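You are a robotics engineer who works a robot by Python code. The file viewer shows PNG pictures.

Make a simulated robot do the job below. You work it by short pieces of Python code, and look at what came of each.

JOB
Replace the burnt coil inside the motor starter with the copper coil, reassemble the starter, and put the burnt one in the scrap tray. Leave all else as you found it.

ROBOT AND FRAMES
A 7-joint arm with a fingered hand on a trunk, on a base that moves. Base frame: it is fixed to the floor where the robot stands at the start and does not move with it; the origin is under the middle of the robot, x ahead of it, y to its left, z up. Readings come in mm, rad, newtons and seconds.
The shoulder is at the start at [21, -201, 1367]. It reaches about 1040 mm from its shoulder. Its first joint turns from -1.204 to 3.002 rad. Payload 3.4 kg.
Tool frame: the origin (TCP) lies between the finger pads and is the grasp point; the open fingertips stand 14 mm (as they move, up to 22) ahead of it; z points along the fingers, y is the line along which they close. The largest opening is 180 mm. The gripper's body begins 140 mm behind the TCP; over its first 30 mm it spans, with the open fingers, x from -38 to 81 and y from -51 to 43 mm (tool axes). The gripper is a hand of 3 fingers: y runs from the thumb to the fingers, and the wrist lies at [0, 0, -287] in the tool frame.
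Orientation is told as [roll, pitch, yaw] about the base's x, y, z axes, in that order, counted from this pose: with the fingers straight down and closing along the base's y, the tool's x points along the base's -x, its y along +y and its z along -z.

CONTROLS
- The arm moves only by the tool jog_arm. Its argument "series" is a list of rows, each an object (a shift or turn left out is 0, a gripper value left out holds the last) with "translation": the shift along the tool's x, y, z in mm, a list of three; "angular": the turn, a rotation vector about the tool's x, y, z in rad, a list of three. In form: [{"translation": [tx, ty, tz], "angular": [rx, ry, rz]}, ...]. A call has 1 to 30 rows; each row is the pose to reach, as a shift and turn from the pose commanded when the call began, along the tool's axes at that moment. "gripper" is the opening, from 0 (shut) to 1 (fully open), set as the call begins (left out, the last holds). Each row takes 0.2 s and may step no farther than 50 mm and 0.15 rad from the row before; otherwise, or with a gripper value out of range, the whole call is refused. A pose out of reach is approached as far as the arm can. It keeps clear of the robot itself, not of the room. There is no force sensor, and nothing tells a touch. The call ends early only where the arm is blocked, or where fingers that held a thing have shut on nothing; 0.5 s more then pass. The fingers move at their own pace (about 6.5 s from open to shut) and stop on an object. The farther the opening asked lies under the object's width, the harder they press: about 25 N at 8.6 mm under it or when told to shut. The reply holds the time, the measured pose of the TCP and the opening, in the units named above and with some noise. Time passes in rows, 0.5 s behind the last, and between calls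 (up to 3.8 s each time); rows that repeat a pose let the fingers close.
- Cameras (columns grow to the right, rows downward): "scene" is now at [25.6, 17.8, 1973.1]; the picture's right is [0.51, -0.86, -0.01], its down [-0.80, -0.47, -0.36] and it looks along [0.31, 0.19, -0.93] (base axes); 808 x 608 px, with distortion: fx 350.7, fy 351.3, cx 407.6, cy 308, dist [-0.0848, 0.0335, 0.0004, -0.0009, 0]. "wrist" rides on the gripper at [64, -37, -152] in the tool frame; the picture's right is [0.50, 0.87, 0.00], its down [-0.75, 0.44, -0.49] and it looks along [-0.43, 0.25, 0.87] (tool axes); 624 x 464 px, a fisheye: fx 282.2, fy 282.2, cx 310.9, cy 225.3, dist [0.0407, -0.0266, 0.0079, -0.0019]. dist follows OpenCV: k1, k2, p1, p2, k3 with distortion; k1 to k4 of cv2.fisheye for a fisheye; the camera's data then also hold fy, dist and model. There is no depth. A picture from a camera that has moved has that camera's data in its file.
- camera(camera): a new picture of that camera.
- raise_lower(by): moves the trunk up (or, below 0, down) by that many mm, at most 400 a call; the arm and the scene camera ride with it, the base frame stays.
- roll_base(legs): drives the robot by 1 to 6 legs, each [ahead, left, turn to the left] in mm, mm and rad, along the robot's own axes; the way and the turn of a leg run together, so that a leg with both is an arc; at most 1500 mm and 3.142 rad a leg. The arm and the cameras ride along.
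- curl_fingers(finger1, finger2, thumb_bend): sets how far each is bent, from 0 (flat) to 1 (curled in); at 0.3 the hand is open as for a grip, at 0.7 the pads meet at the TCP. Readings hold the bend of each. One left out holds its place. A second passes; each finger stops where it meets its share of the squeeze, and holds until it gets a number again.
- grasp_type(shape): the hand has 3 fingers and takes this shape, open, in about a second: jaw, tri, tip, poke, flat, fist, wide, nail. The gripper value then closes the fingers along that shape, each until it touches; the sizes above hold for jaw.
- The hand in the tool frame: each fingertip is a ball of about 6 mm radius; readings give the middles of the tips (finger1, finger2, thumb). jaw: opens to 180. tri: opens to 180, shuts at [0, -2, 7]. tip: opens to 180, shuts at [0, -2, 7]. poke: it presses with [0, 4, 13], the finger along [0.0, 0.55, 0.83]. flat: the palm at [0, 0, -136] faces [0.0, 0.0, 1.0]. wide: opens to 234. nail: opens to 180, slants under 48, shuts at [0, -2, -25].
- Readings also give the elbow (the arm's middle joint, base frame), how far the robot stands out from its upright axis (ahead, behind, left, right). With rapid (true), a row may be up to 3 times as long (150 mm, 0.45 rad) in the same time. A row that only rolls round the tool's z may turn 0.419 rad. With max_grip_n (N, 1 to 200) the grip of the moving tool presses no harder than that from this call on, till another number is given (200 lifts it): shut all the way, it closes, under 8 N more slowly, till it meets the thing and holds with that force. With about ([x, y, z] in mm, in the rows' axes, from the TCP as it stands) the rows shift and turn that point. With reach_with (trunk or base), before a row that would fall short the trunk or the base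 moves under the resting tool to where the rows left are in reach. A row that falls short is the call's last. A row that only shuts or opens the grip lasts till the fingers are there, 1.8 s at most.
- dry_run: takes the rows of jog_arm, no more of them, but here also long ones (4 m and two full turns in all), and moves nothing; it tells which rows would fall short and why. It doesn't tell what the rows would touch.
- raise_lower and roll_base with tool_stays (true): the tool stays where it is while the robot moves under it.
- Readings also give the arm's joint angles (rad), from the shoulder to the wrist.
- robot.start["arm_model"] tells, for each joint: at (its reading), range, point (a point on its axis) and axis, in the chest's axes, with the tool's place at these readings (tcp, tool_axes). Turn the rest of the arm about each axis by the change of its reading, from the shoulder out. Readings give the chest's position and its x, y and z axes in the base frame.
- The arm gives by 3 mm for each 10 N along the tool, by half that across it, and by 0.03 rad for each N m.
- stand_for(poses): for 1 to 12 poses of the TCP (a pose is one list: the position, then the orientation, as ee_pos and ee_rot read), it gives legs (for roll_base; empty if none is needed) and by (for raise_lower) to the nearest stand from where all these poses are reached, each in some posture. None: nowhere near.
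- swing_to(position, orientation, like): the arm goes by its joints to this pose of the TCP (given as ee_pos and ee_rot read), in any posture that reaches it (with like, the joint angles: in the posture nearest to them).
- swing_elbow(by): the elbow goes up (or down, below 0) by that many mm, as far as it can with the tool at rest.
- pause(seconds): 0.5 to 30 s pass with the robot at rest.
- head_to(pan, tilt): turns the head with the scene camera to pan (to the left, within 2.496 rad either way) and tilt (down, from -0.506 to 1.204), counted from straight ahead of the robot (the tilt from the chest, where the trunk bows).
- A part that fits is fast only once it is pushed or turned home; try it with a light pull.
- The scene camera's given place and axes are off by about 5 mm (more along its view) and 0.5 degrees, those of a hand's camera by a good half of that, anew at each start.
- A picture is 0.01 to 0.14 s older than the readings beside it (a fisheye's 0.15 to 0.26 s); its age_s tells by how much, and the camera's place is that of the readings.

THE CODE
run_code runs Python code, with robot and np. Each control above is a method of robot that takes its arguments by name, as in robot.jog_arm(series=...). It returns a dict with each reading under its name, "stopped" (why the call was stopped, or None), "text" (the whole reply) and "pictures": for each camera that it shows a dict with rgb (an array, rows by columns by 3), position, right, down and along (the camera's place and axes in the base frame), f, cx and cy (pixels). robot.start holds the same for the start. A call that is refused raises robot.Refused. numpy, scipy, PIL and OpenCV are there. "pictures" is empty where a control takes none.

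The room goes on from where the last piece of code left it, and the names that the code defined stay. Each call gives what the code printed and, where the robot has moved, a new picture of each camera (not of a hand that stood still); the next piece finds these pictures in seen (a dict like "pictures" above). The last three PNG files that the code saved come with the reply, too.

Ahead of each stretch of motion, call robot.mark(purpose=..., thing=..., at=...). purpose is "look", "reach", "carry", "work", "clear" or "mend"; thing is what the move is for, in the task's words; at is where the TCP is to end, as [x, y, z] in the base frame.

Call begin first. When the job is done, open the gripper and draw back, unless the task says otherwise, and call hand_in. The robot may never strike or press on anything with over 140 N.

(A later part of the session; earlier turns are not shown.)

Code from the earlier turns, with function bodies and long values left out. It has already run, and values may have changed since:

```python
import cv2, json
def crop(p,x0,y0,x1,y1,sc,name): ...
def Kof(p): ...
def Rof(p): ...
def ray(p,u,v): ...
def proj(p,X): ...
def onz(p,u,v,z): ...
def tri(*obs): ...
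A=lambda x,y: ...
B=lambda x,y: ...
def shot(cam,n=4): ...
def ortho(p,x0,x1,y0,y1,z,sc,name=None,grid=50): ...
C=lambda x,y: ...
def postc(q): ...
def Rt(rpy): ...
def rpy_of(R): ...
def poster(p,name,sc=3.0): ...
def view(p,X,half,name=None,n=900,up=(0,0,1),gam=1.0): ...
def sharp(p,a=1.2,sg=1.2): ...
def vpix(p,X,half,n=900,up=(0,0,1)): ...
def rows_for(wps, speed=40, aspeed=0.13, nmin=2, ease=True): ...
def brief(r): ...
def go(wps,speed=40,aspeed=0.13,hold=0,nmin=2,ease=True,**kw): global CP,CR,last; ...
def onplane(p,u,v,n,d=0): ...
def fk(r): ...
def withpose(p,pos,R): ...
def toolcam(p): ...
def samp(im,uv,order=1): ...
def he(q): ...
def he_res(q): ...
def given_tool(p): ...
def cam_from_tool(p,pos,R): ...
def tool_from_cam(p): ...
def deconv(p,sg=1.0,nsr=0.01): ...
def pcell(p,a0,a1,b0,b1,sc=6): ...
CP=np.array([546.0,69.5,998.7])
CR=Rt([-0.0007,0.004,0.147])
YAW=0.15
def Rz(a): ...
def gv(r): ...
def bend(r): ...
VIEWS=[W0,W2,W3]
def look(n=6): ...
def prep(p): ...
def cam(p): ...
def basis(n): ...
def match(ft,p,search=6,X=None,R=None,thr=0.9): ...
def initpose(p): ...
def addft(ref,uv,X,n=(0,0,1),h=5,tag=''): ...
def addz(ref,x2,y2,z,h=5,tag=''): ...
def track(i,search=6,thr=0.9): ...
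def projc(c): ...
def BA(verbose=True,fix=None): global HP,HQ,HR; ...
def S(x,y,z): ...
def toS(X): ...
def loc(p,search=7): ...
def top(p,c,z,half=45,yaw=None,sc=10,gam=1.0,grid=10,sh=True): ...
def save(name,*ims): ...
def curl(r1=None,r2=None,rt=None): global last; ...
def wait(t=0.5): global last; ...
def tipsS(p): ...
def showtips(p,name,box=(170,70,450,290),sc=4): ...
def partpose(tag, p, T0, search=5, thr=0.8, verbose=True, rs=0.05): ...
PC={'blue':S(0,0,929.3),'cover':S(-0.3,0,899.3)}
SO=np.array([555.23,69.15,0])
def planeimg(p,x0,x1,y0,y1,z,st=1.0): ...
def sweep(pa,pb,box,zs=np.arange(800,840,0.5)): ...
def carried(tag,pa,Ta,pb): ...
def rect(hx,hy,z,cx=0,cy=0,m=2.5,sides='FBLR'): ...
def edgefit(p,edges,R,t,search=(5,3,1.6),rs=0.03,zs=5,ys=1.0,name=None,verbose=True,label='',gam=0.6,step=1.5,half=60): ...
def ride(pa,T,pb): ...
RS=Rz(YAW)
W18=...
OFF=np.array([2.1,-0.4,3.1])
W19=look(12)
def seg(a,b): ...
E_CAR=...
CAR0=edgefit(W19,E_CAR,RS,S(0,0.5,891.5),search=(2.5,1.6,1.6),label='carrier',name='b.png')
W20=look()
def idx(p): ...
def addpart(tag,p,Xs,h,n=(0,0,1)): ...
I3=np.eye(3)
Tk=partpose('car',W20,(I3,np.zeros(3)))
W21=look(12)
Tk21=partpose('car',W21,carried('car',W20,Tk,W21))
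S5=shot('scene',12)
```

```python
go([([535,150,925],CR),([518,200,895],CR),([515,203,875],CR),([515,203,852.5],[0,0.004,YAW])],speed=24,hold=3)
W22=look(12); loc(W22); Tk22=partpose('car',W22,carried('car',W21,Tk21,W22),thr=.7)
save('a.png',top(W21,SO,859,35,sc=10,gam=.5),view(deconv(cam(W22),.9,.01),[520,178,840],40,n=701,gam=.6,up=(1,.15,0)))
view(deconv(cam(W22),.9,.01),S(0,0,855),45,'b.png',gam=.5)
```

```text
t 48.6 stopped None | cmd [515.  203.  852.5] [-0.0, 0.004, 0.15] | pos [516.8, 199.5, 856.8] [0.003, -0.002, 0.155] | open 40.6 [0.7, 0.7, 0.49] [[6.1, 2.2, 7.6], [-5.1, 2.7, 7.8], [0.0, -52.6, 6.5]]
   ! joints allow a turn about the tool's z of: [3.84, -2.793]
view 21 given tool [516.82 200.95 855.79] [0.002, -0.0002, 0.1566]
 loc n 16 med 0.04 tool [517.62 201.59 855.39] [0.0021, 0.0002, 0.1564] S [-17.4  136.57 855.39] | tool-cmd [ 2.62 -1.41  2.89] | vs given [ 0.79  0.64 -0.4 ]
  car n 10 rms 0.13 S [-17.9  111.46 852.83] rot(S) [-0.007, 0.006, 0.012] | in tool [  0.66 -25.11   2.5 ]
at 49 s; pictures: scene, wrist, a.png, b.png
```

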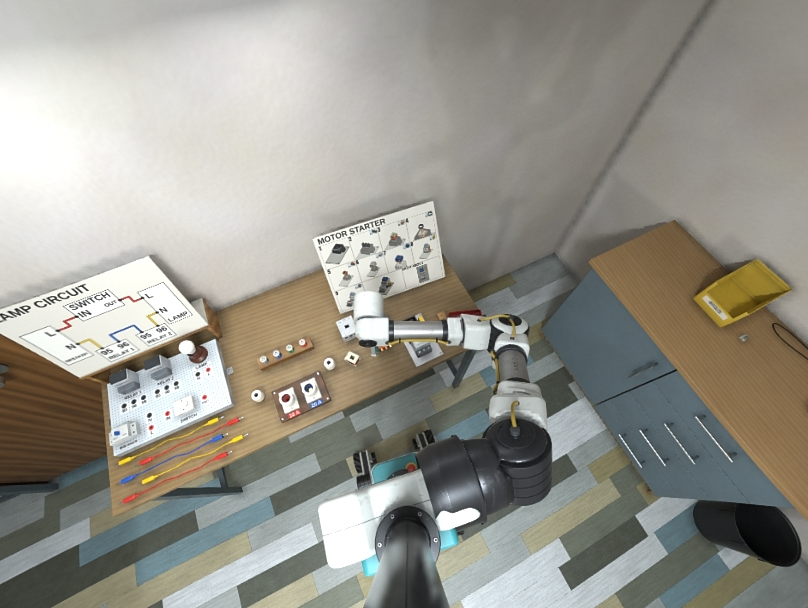

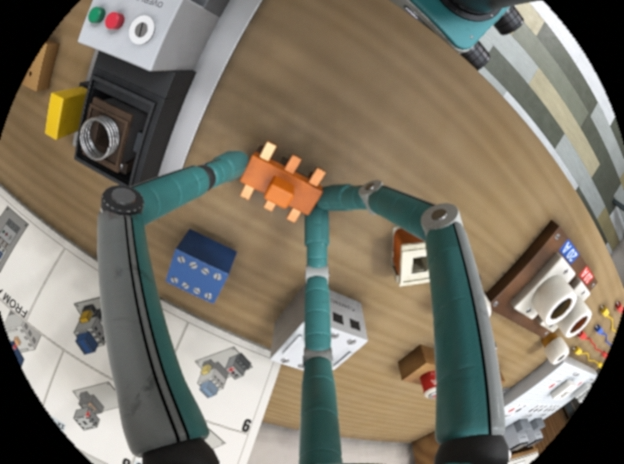

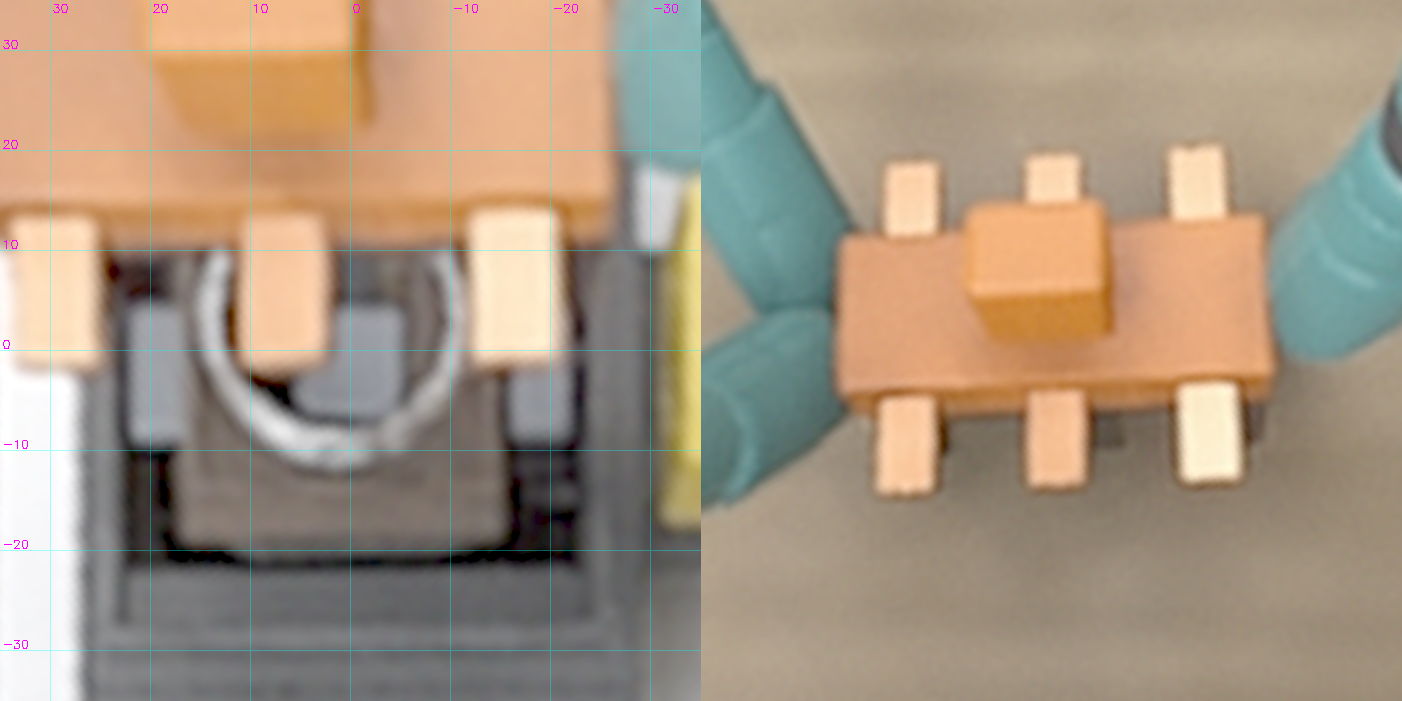

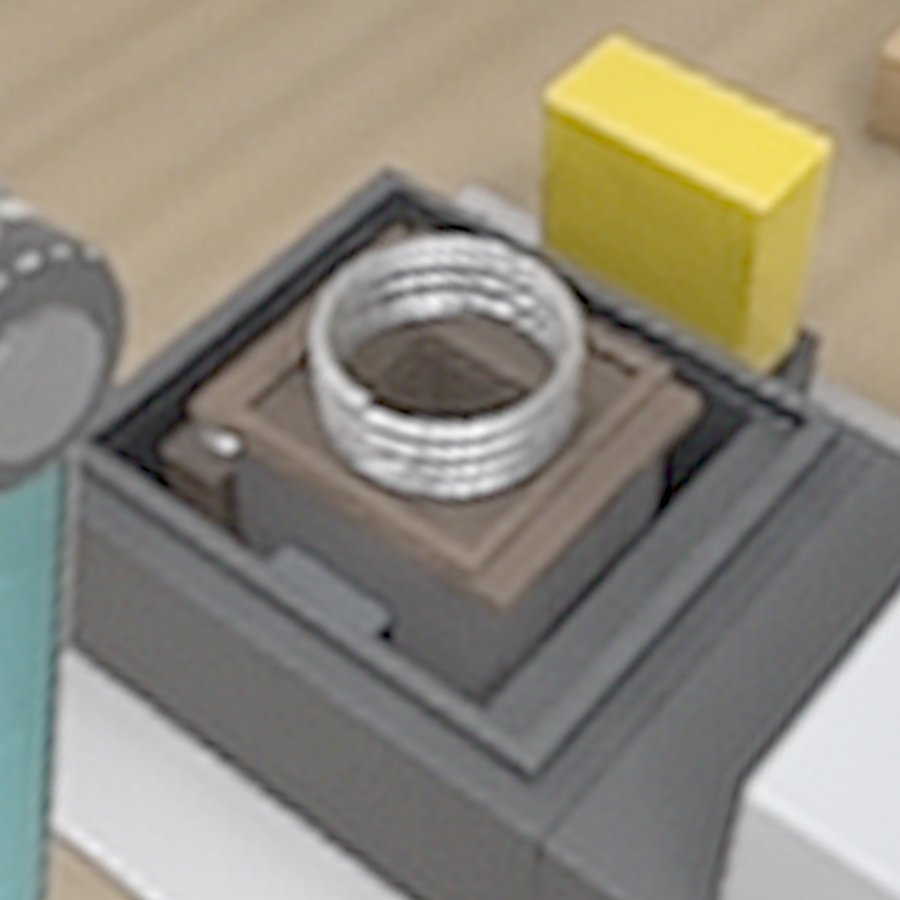

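```python
def shift(pa,pb,u,v,h=10):
    f=lambda p:(p['rgb'][...,0].astype(np.float32)-p['rgb'][...,2])[v-h:v+h,u-h:u+h]
    M=np.eye(2,3,dtype=np.float32); _,M=cv2.findTransformECC(f(pa),f(pb),M,cv2.MOTION_TRANSLATION,(3,100,1e-6),None,1); return M[:,2]
for uv in [(268,150),(293,163),(317,176),(249,190),(270,205),(294,214)]: print(uv,shift(W21,W22,*uv,8),shift(W20,W21,*uv,8))
Vb=vpix(cam(W22),S(0,0,855),45)
def T_(p,z,x,y): 
    u,v=proj(cam(p),S(x,y,z))[0]; return (cam(p),u,v)
X,e=tri(Vb(389,622),T_(W21,859,-9.8,17.0)); print('core leg',toS(X),e)
X,e=tri(Vb(506,598),T_(W21,859,-19.3,17.3)); print('flange FL',toS(X),e)
X,e=tri(Vb(704,400),T_(W21,859,-19.3,-15.7)); print('flange FR',toS(X),e)
Vc=vpix(cam(W22),[520,178,840],40,n=701,up=(1,.15,0))
print(toS(onz(*Vc(1124-701,446),818.2))-toS(PC['car']+Tk22[1]),toS(onz(*Vc(1266-701,438),818.2))-toS(PC['car']+Tk22[1]))
```

```text
(268, 150) [ 0.26 -0.29] [-1.05 -0.63]
(293, 163) [-0.27  0.21] [-0.58 -0.37]
(317, 176) [ 0.5  -0.02] [-1.1  -0.09]
(249, 190) [-0.16  0.06] [-0.9   0.04]
(270, 205) [-0.23  0.37] [-0.72  0.  ]
(294, 214) [-0.1  0.2] [-0.74 -0.13]
core leg [ -7.79  18.14 851.95] [0.4, 0.4]
flange FL [-20.17  16.52 865.18] [0.3, 0.3]
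flange FR [-19.61 -15.58 862.61] [0.4, 0.4]
[ -5.94  -5.64 -34.63] [ -5.43 -23.41 -34.63]
at 49 s; pictures: none, as the robot has not moved
```

```python
go([(CP+[0,0,-1.8],CR)],speed=2,hold=2)
W23=look(12); loc(W23); Tk23=partpose('car',W23,carried('car',W22,Tk22,W23),thr=.7)
for uv in [(268,150),(293,163),(317,176),(249,190),(270,205),(294,214)]: print(uv,shift(W22,W23,*uv,8))
```

```text
t 49.5 stopped None | cmd [515.  203.  850.7] [-0.0, 0.004, 0.15] | pos [516.0, 200.0, 856.1] [0.001, -0.002, 0.155] | open 40.6 [0.7, 0.7, 0.49] [[4.5, 1.9, 6.8], [-5.0, 1.2, 6.4], [0.0, -52.6, 6.5]]
   ! joints allow a turn about the tool's z of: [3.84, -2.793]
view 22 given tool [516.63 201.51 854.97] [-0.0002, -0.0027, 0.1571]
 loc n 17 med 0.06 tool [517.43 202.73 854.61] [0.0017, -0.0012, 0.156] S [-17.42 137.73 854.61] | tool-cmd [ 2.43 -0.27  3.91] | vs given [ 0.8   1.21 -0.36]
  car n 10 rms 0.12 S [-17.86 112.12 852.57] rot(S) [-0.006, 0.007, 0.012] | in tool [  0.6  -25.61   1.99]
(268, 150) [-0.72 -0.78]
(293, 163) [-0.75 -0.09]
(317, 176) [-0.87  0.18]
(249, 190) [-0.8  -0.15]
(270, 205) [-1.06  0.08]
(294, 214) [-0.81  0.12]
at 50 s; pictures: scene, wrist
```

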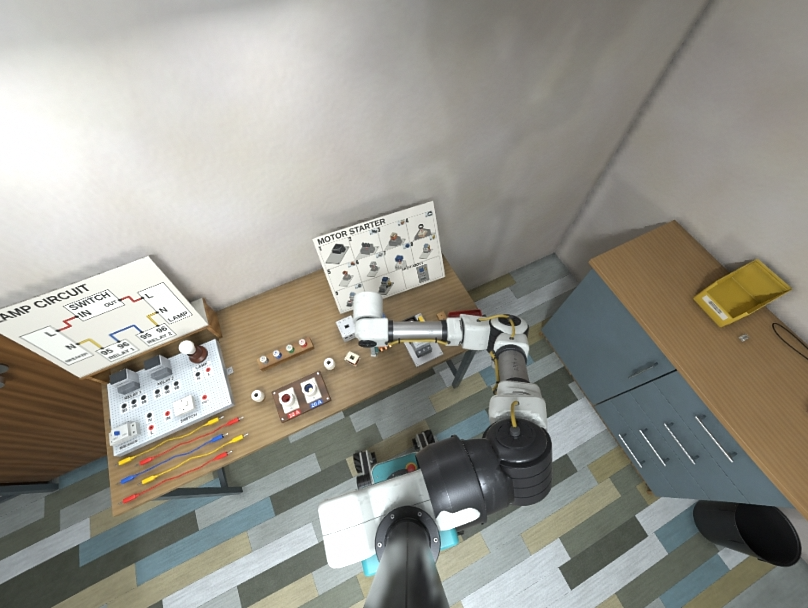

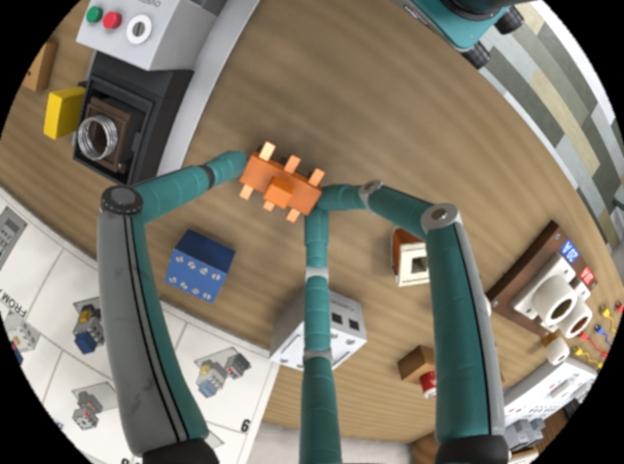

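```python
robot.mark(purpose="clear",thing="orange carrier of the motor starter",at=[517,202,905])
curl(26,26,60)
CARPARK=(CP.copy(),CR.copy())
go([(CP+[0,0,42],CR)],speed=16,ease=True)
robot.mark(purpose="reach",thing="spring of the motor starter",at=S(0,0,879).tolist())
go([([525,170,912],YAW),(S(0,0,908)-OFF,[0,0.002,YAW])],speed=26,hold=3,gripper=gv(28))
W24=look(16); loc(W24); crop(sharp(W24),0,0,624,464,2,'a.png')
save('b.png',top(W24,SO,875,35,sc=10,gam=.5),top(W24,SO,863,35,sc=10,gam=.5))
save('c.png',top(W22,SO,875,35,sc=10,gam=.5),top(W22,SO,863,35,sc=10,gam=.5))
```

```text
t 50.9 stopped None | cmd [515.  203.  850.7] [-0.0, 0.004, 0.15] | pos [515.8, 200.3, 855.7] [0.003, -0.002, 0.155] | open 58.9 [0.63, 0.63, 0.47] [[20.0, 10.4, 7.1], [-18.8, 10.9, 7.1], [-0.4, -59.6, 7.2]]
t 52.2 stopped None | cmd [515.  203.  892.7] [-0.0, 0.004, 0.15] | pos [514.7, 200.2, 895.8] [0.001, -0.002, 0.155] | open 62.0 [0.61, 0.61, 0.47] [[23.0, 12.6, 7.0], [-23.1, 13.1, 6.4], [-0.4, -59.6, 7.2]]
   ! joints allow a turn about the tool's z of: [3.665, -2.793]
t 54.3 stopped None | cmd [553.13  69.55 904.9 ] [0.0, 0.002, 0.15] | pos [552.2, 68.7, 908.0] [0.003, -0.002, 0.155] | open 43.0 [0.6, 0.6, 0.61] [[25.6, 13.6, 7.5], [-24.6, 14.5, 8.6], [0.2, -28.2, 7.5]]
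   ! joints allow a turn about the tool's z of: [3.84, -2.443]
view 23 given tool [551.45  67.98 907.61] [0.0015, -0.0008, 0.1581]
 loc n 39 med 0.06 tool [553.28  69.86 907.51] [0.0031, -0.0006, 0.1568] S [ -1.82   0.99 907.51] | tool-cmd [0.15 0.31 2.61] | vs given [ 1.83  1.88 -0.09]
at 54 s; pictures: scene, wrist, a.png, b.png, c.png
```

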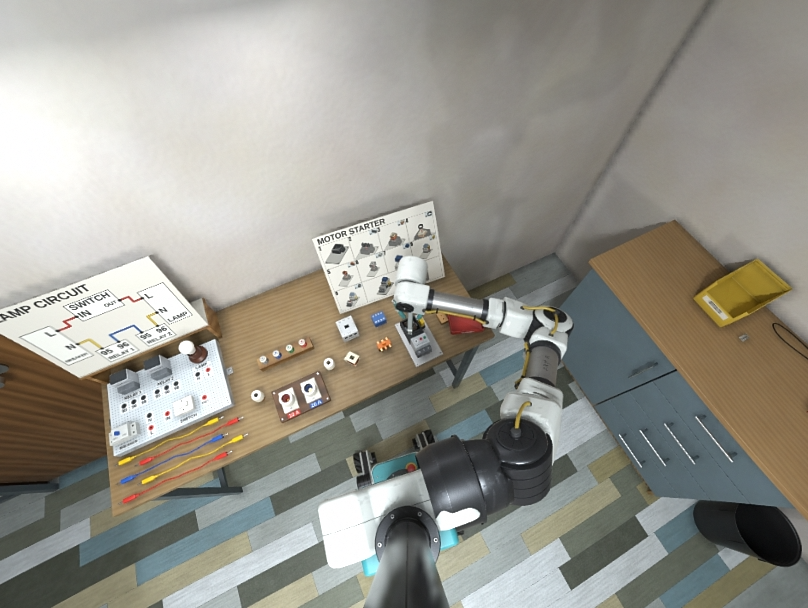

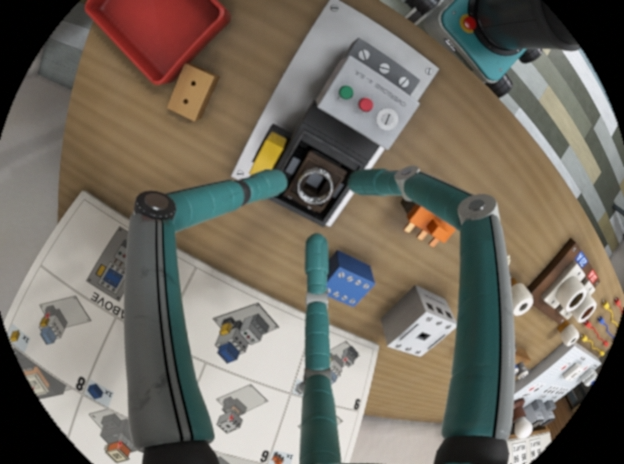

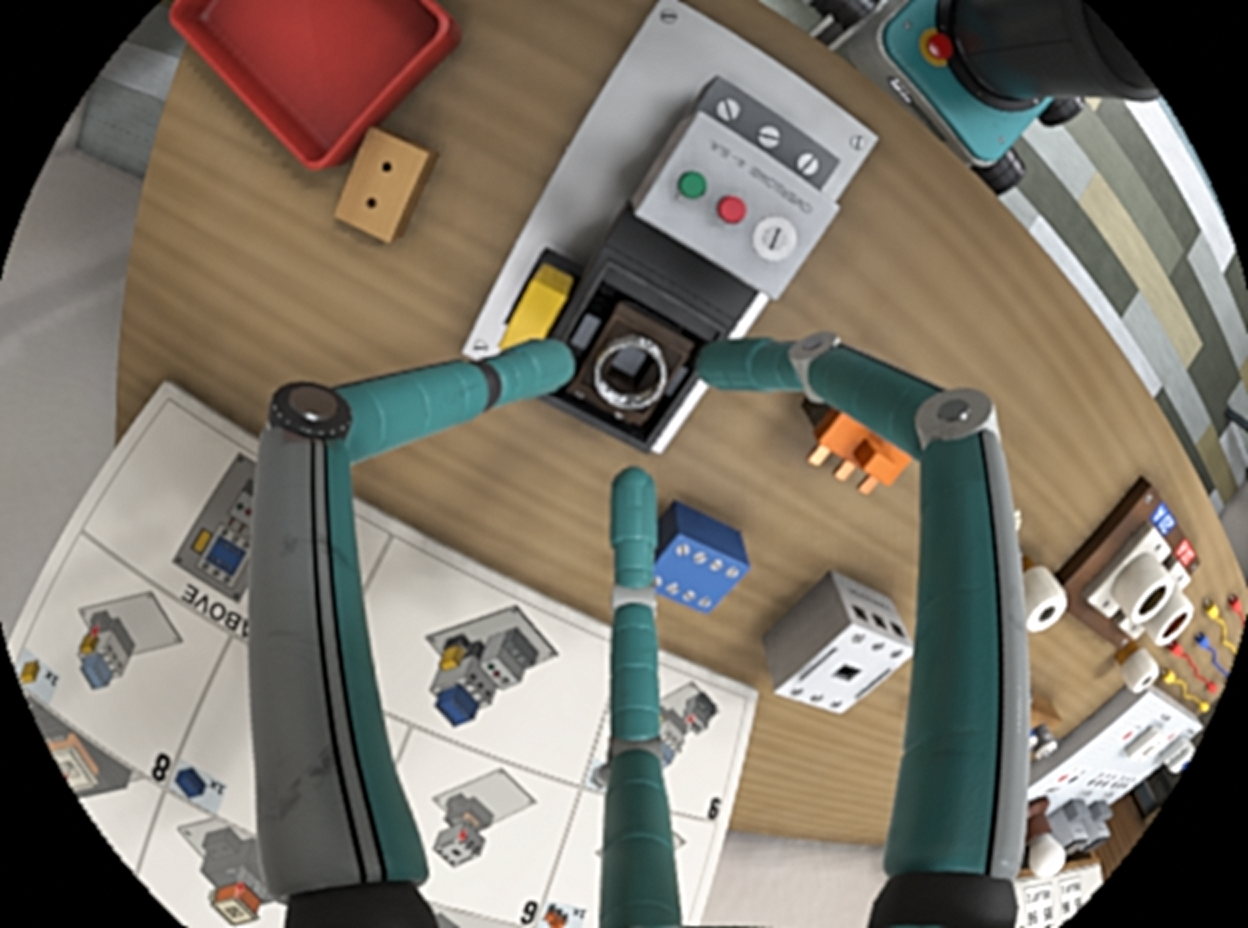

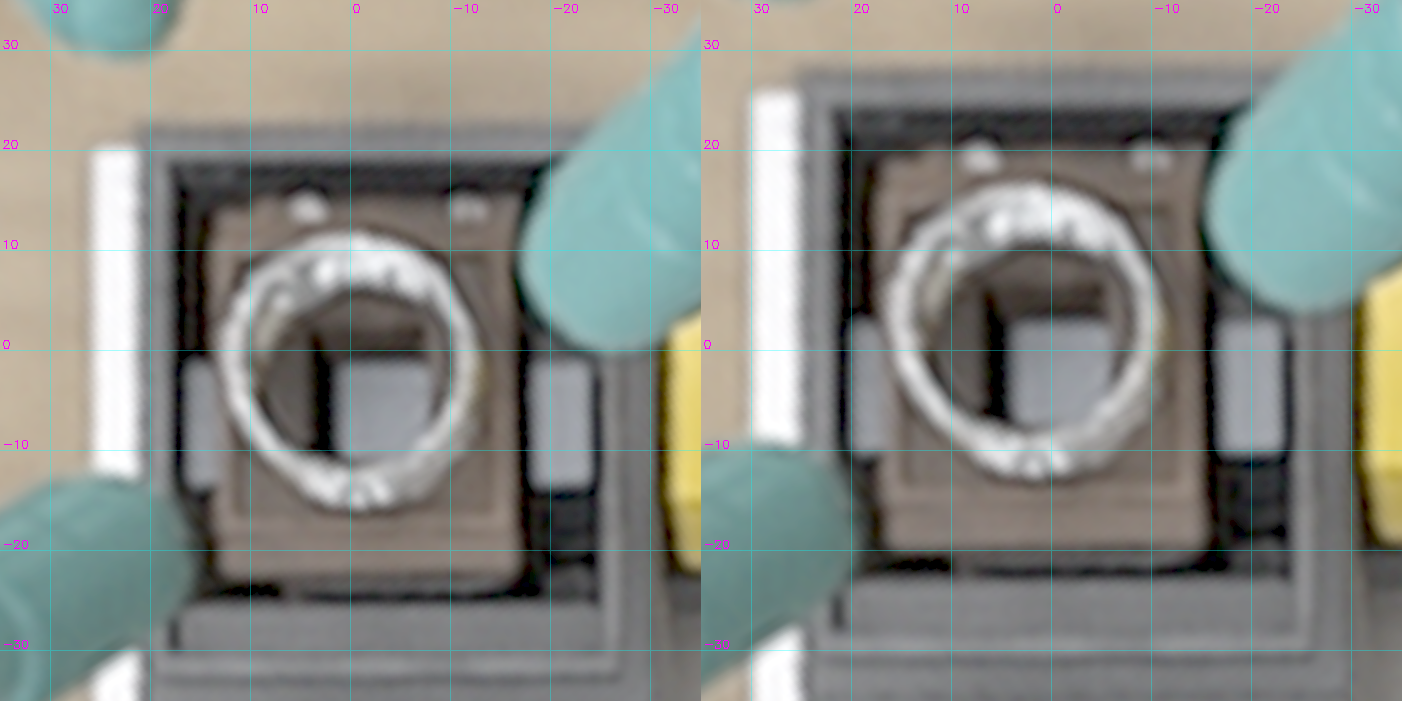

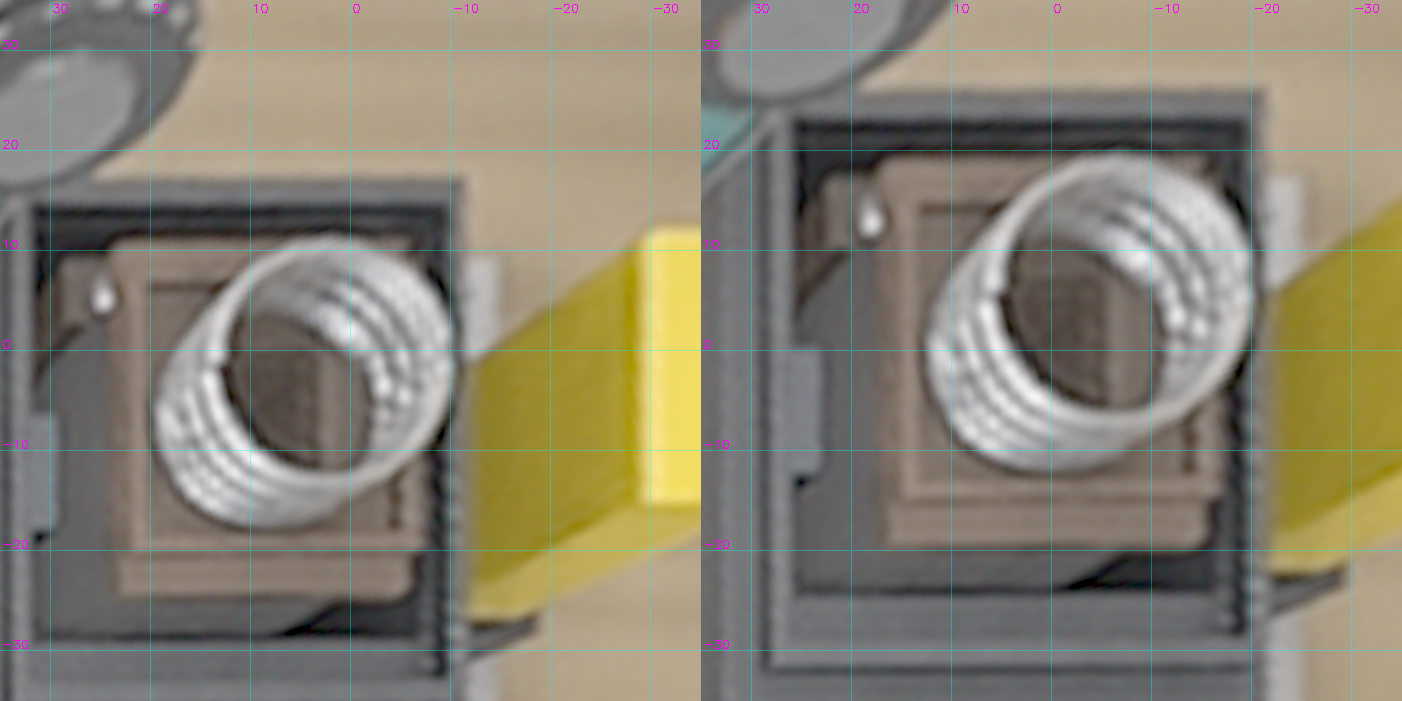

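```python
Y2=YAW+np.pi/3
go([(S(-0.3,0.5,894)-[1.0,0.2,3.0],[0,0.002,Y2])],speed=10,aspeed=0.14,hold=3,max_grip_n=5)
W25=look(16); loc(W25); print(tipsS(W25)); crop(sharp(W25),0,0,624,464,2,'a.png')
save('b.png',top(W25,SO,873.5,35,sc=10,gam=.5),top(W25,SO,863.3,35,sc=10,gam=.5))
```

```text
t 56.8 stopped None | cmd [553.86  69.4  891.  ] [0.0, 0.002, 1.197] | pos [555.0, 66.8, 894.0] [-0.001, -0.001, 1.201] | open 43.0 [0.6, 0.6, 0.61] [[25.6, 13.6, 7.5], [-24.6, 14.5, 8.6], [0.2, -28.2, 7.5]]
   ! joints allow a turn about the tool's z of: [5.061, -1.396]
view 24 given tool [554.29  69.82 894.24] [-0.0018, -0.0048, 1.2011]
 loc n 26 med 0.05 tool [557.16  68.45 893.44] [-0.0017, -0.0032, 1.2011] S [  1.8   -0.98 893.44] | tool-cmd [ 3.3  -0.95  2.44] | vs given [ 2.87 -1.37 -0.8 ]
[[-22.69 -16.43 885.84]
 [  1.46  27.59 884.9 ]
 [ 26.2  -15.14 885.99]]
at 57 s; pictures: scene, wrist, a.png, b.png
```

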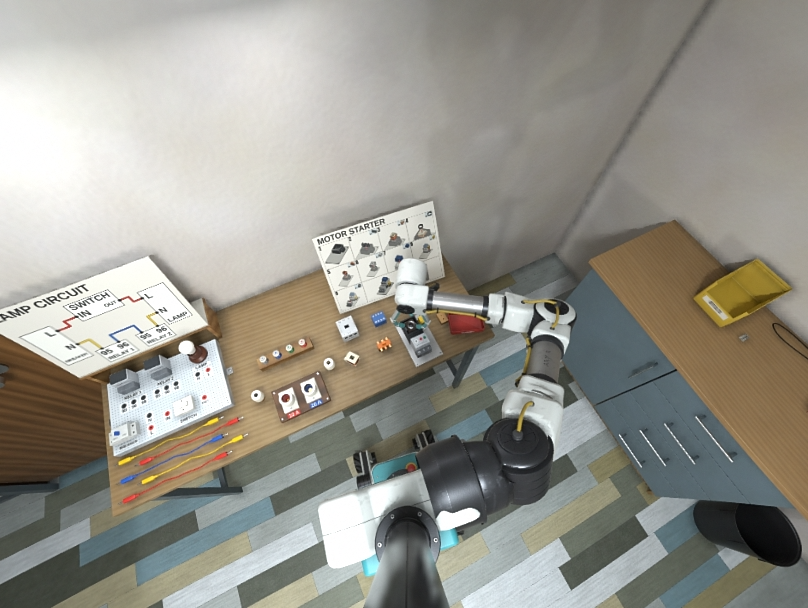

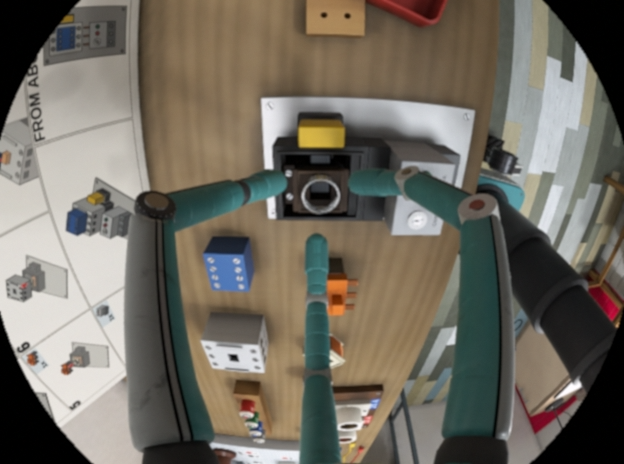

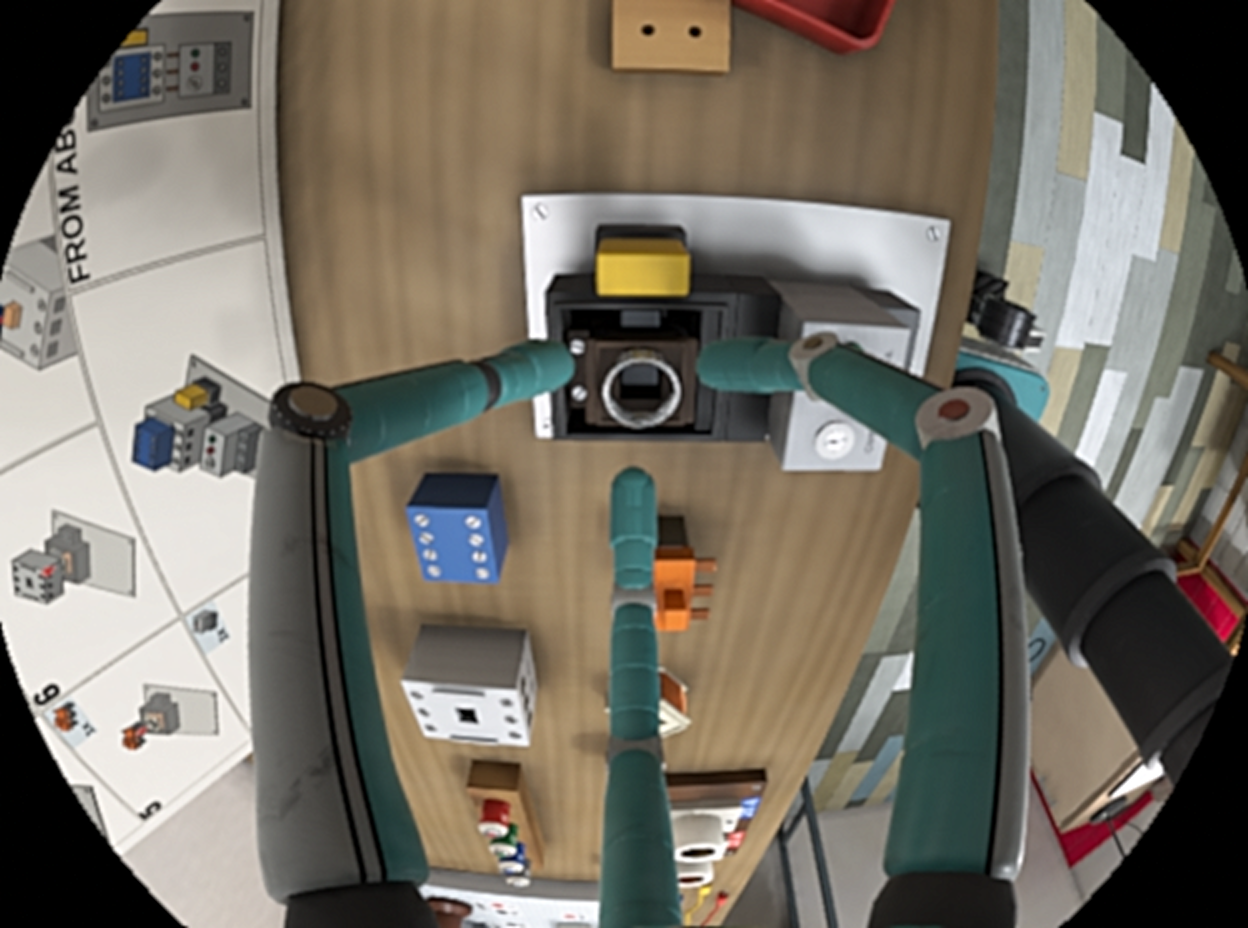

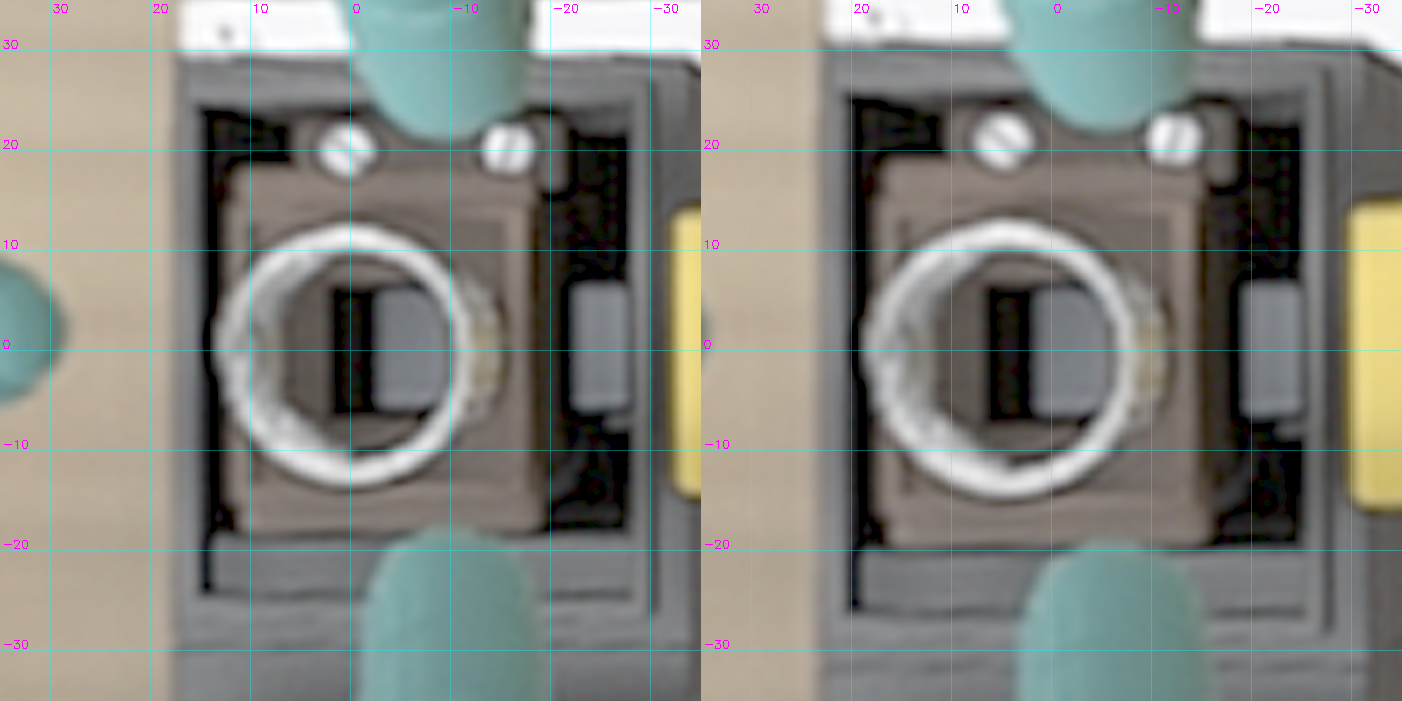

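```python
def moveS(p,target,**kw):
    d=S(*target)-p['tool'][0]; return go([(CP+d,CR)],**kw)
d=S(-0.5,0.4,878.6)-W25['tool'][0]
go([(CP+[d[0],d[1],-4],CR),(CP+d,CR)],speed=4,hold=3)
W26=look(12); loc(W26); print(tipsS(W26)); showtips(W26,'a.png',(220,120,420,280),6);
```

```text
t 58.5 stopped None | cmd [551.37  70.42 876.16] [0.0, 0.002, 1.197] | pos [552.7, 68.7, 879.5] [-0.001, -0.003, 1.2] | open 43.0 [0.6, 0.6, 0.61] [[25.6, 13.6, 7.5], [-24.6, 14.5, 8.6], [0.2, -28.2, 7.5]]
   ! joints allow a turn about the tool's z of: [5.061, -1.396]
view 25 given tool [552.98  68.98 877.85] [-0.0044, -0.0048, 1.2008]
 loc n 22 med 0.07 tool [554.85  69.54 878.45] [-0.0024, -0.0038, 1.1988] S [ -0.32   0.44 878.45] | tool-cmd [ 3.47 -0.88  2.3 ] | vs given [1.87 0.56 0.6 ]
[[-24.84 -14.95 870.82]
 [ -0.59  29.01 869.91]
 [ 24.05 -13.78 871.02]]
at 59 s; pictures: scene, wrist, a.png
```

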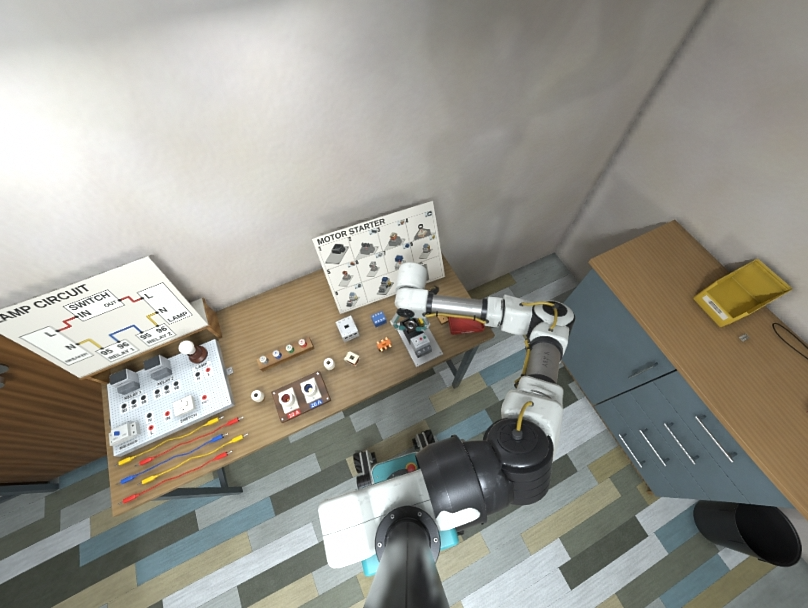

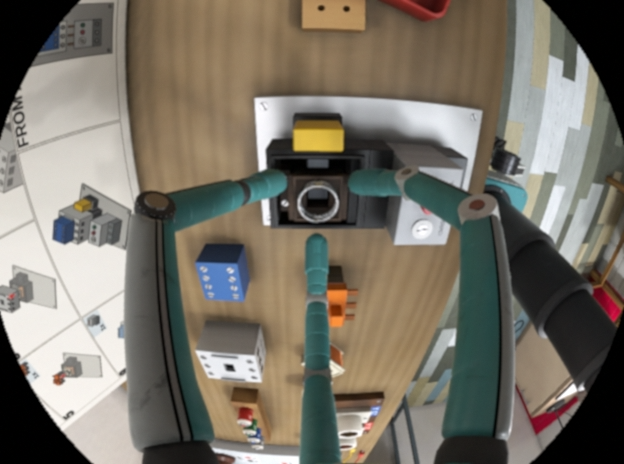

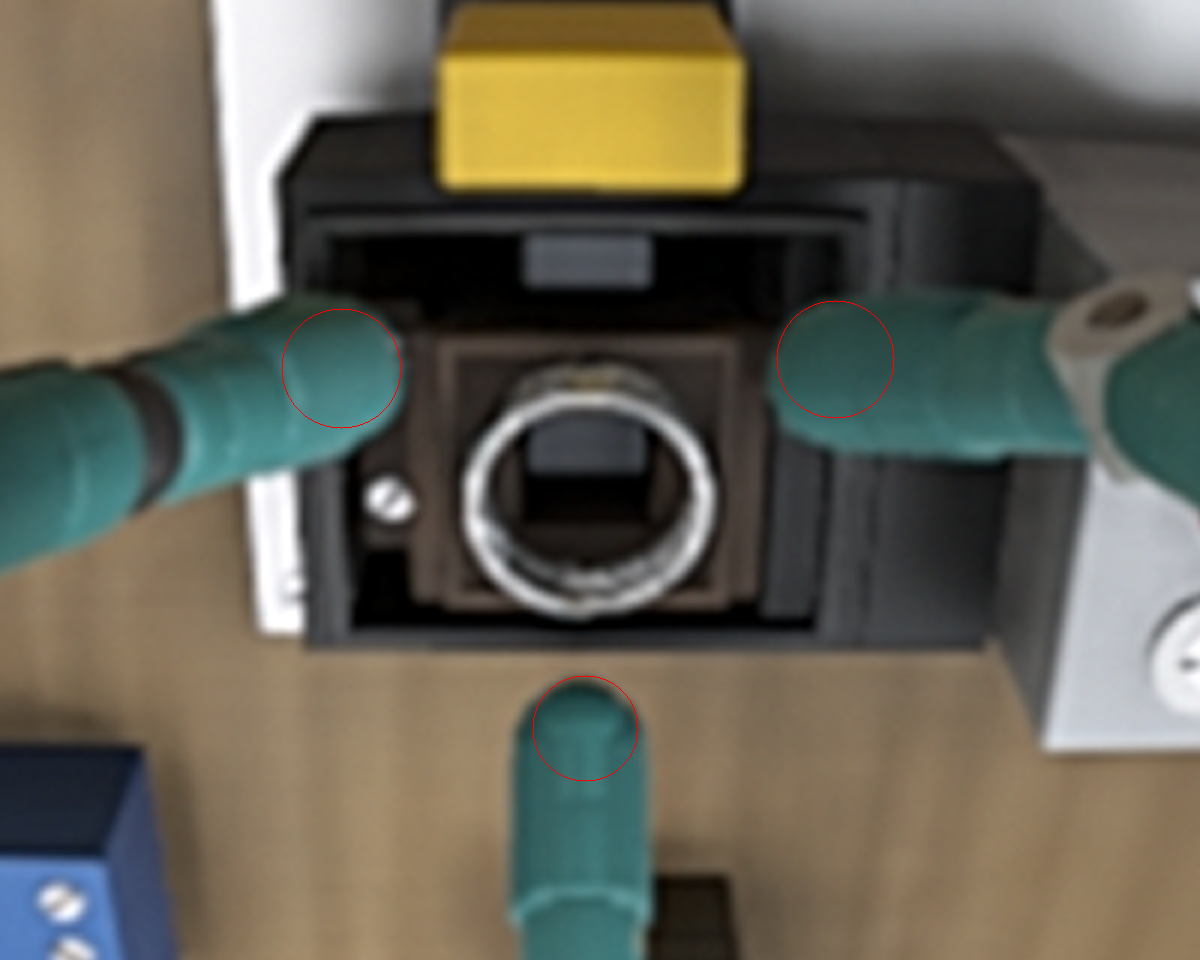

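```python
go([(CP,CR)],nmin=1,hold=2,gripper=gv(15),max_grip_n=5)
W27=look(12); loc(W27); print(tipsS(W27)); showtips(W27,'a.png',(220,120,420,280),6);
```

```text
t 59.9 stopped None | cmd [551.37  70.42 876.16] [0.0, 0.002, 1.197] | pos [552.6, 68.8, 880.0] [-0.001, -0.003, 1.2] | open 26.2 [0.64, 0.66, 0.64] [[17.9, 11.5, 7.4], [-13.0, 7.1, 6.6], [-0.4, -18.3, 6.9]]
   ! joints allow a turn about the tool's z of: [5.061, -1.396]
view 26 given tool [552.87  69.05 878.33] [-0.0045, -0.0046, 1.2009]
 loc n 24 med 0.07 tool [554.74  69.67 878.9 ] [-0.0026, -0.0036, 1.1991] S [ -0.41   0.59 878.9 ] | tool-cmd [ 3.36 -0.75  2.74] | vs given [1.87 0.62 0.57]
[[-19.27  -9.19 871.4 ]
 [ -0.06  15.41 872.33]
 [ 15.68  -8.17 872.05]]
at 60 s; pictures: scene, wrist, a.png
```

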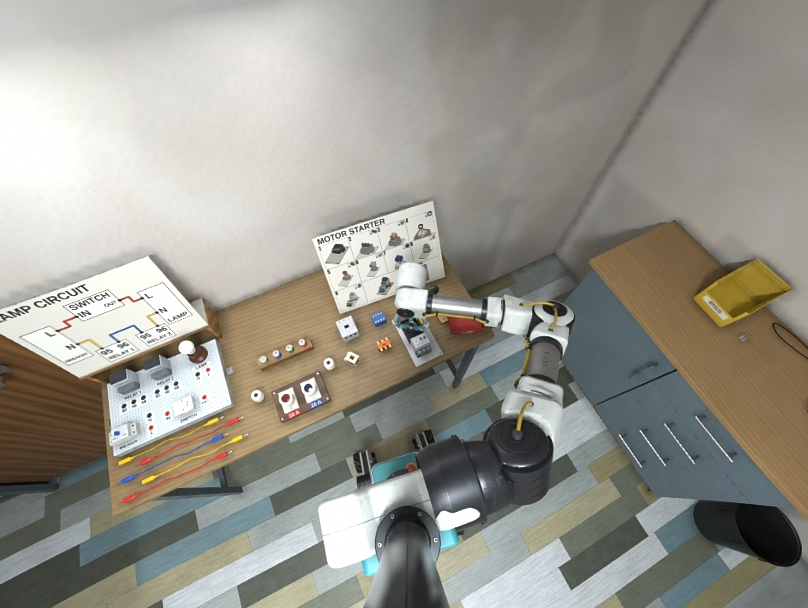

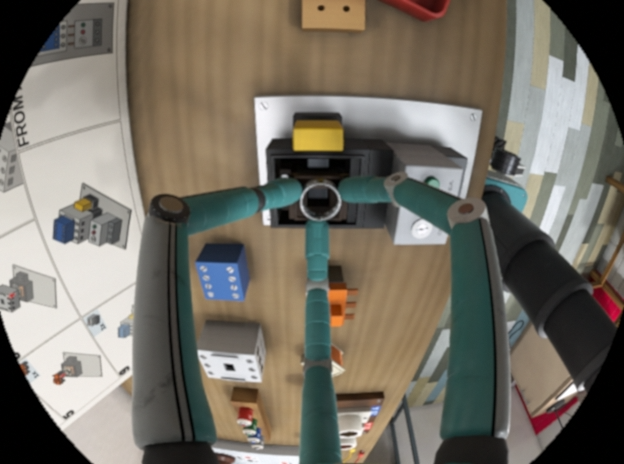

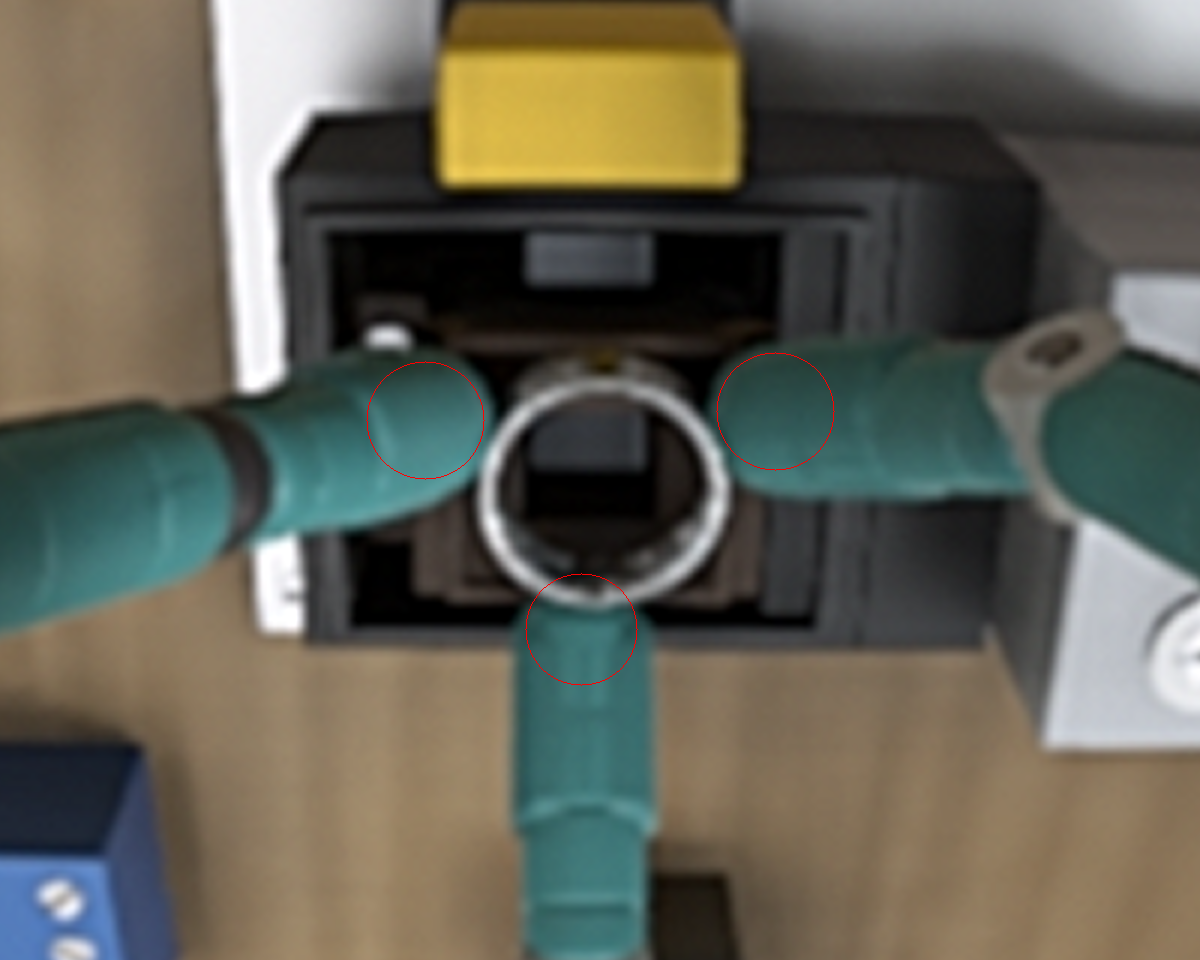

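```python
def ringfit(p,X,r0=11.4,zs=0.5,verbose=True):
    c=cam(p); f=p['rgb'].astype(np.float32); g=cv2.GaussianBlur(np.log(f.min(2)+10),(0,0),0.6); a=np.linspace(0,2*np.pi,72,endpoint=False); U=np.c_[np.cos(a),np.sin(a),0*a]
    best=None; X=np.array(X,float)
    for st,n in ((0.5,10),(0.1,5)):
        sc=[]
        for dx in np.arange(-n,n+1)*st:
            for dy in np.arange(-n,n+1)*st:
                Y=X+[dx,dy,0]; v=[samp(g,proj(c,Y+U*rr)) for rr in (r0-2,r0,r0+2)]; sc.append(((2*v[1]-v[0]-v[2]).mean(),dx,dy))
        b=max(sc); X=X+[b[1],b[2],0]
    tp,tR=p['tool']
    if verbose: print('  ring',round(float(b[0]),2),'S',toS(X),'in tool',tR.T@(X-tp))
    return X
ringfit(W25,S(0,0,873.2));ringfit(W24,S(0,0,873.2));ringfit(W22,S(0,0,873.2)); SPR0=ringfit(W26,S(0,0,873.2)); X27=ringfit(W27,S(0,0,873.2))
robot.mark(purpose="carry",thing="spring of the motor starter",at=[440,185,834])
go([(CP+[0,0,26],CR)],speed=7,hold=1)
W28=look(8); loc(W28); X28=ringfit(W28,X27+W28['tool'][0]-W27['tool'][0]); showtips(W28,'a.png',(220,120,420,280),6);
```

```text
ring 1.42 S [ -0.48   0.17 873.2 ] in tool [ 0.2   2.59 20.24]
  ring 1.1 S [ -0.75   0.42 873.2 ] in tool [-1.05 -0.69 34.31]
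  ring 1.12 S [ -0.61   1.31 873.2 ] in tool [ -15.91 -135.33  -18.1 ]
  ring 1.49 S [ -0.46   0.27 873.2 ] in tool [0.24 0.05 5.25]
  ring 1.49 S [ -2.03  -0.7  873.2 ] in tool [1.95 0.77 5.69]
t 61.5 stopped None | cmd [551.37  70.42 902.16] [0.0, 0.002, 1.197] | pos [552.5, 68.3, 906.5] [-0.001, -0.003, 1.2] | open 23.3 [0.64, 0.67, 0.65] [[16.5, 10.8, 7.5], [-12.5, 7.5, 6.5], [-0.5, -16.7, 6.8]]
   ! joints allow a turn about the tool's z of: [4.887, -1.396]
view 27 given tool [550.91  67.87 905.12] [-0.0015, -0.0058, 1.2021]
 loc n 31 med 0.06 tool [554.12  68.62 904.97] [-0.0013, -0.0045, 1.1997] S [ -1.17  -0.36 904.97] | tool-cmd [ 2.75 -1.79  2.81] | vs given [ 3.21  0.75 -0.16]
  ring 1.17 S [ -2.94  -2.64 899.27] in tool [2.88 0.4  5.69]
at 62 s; pictures: scene, wrist, a.png
```

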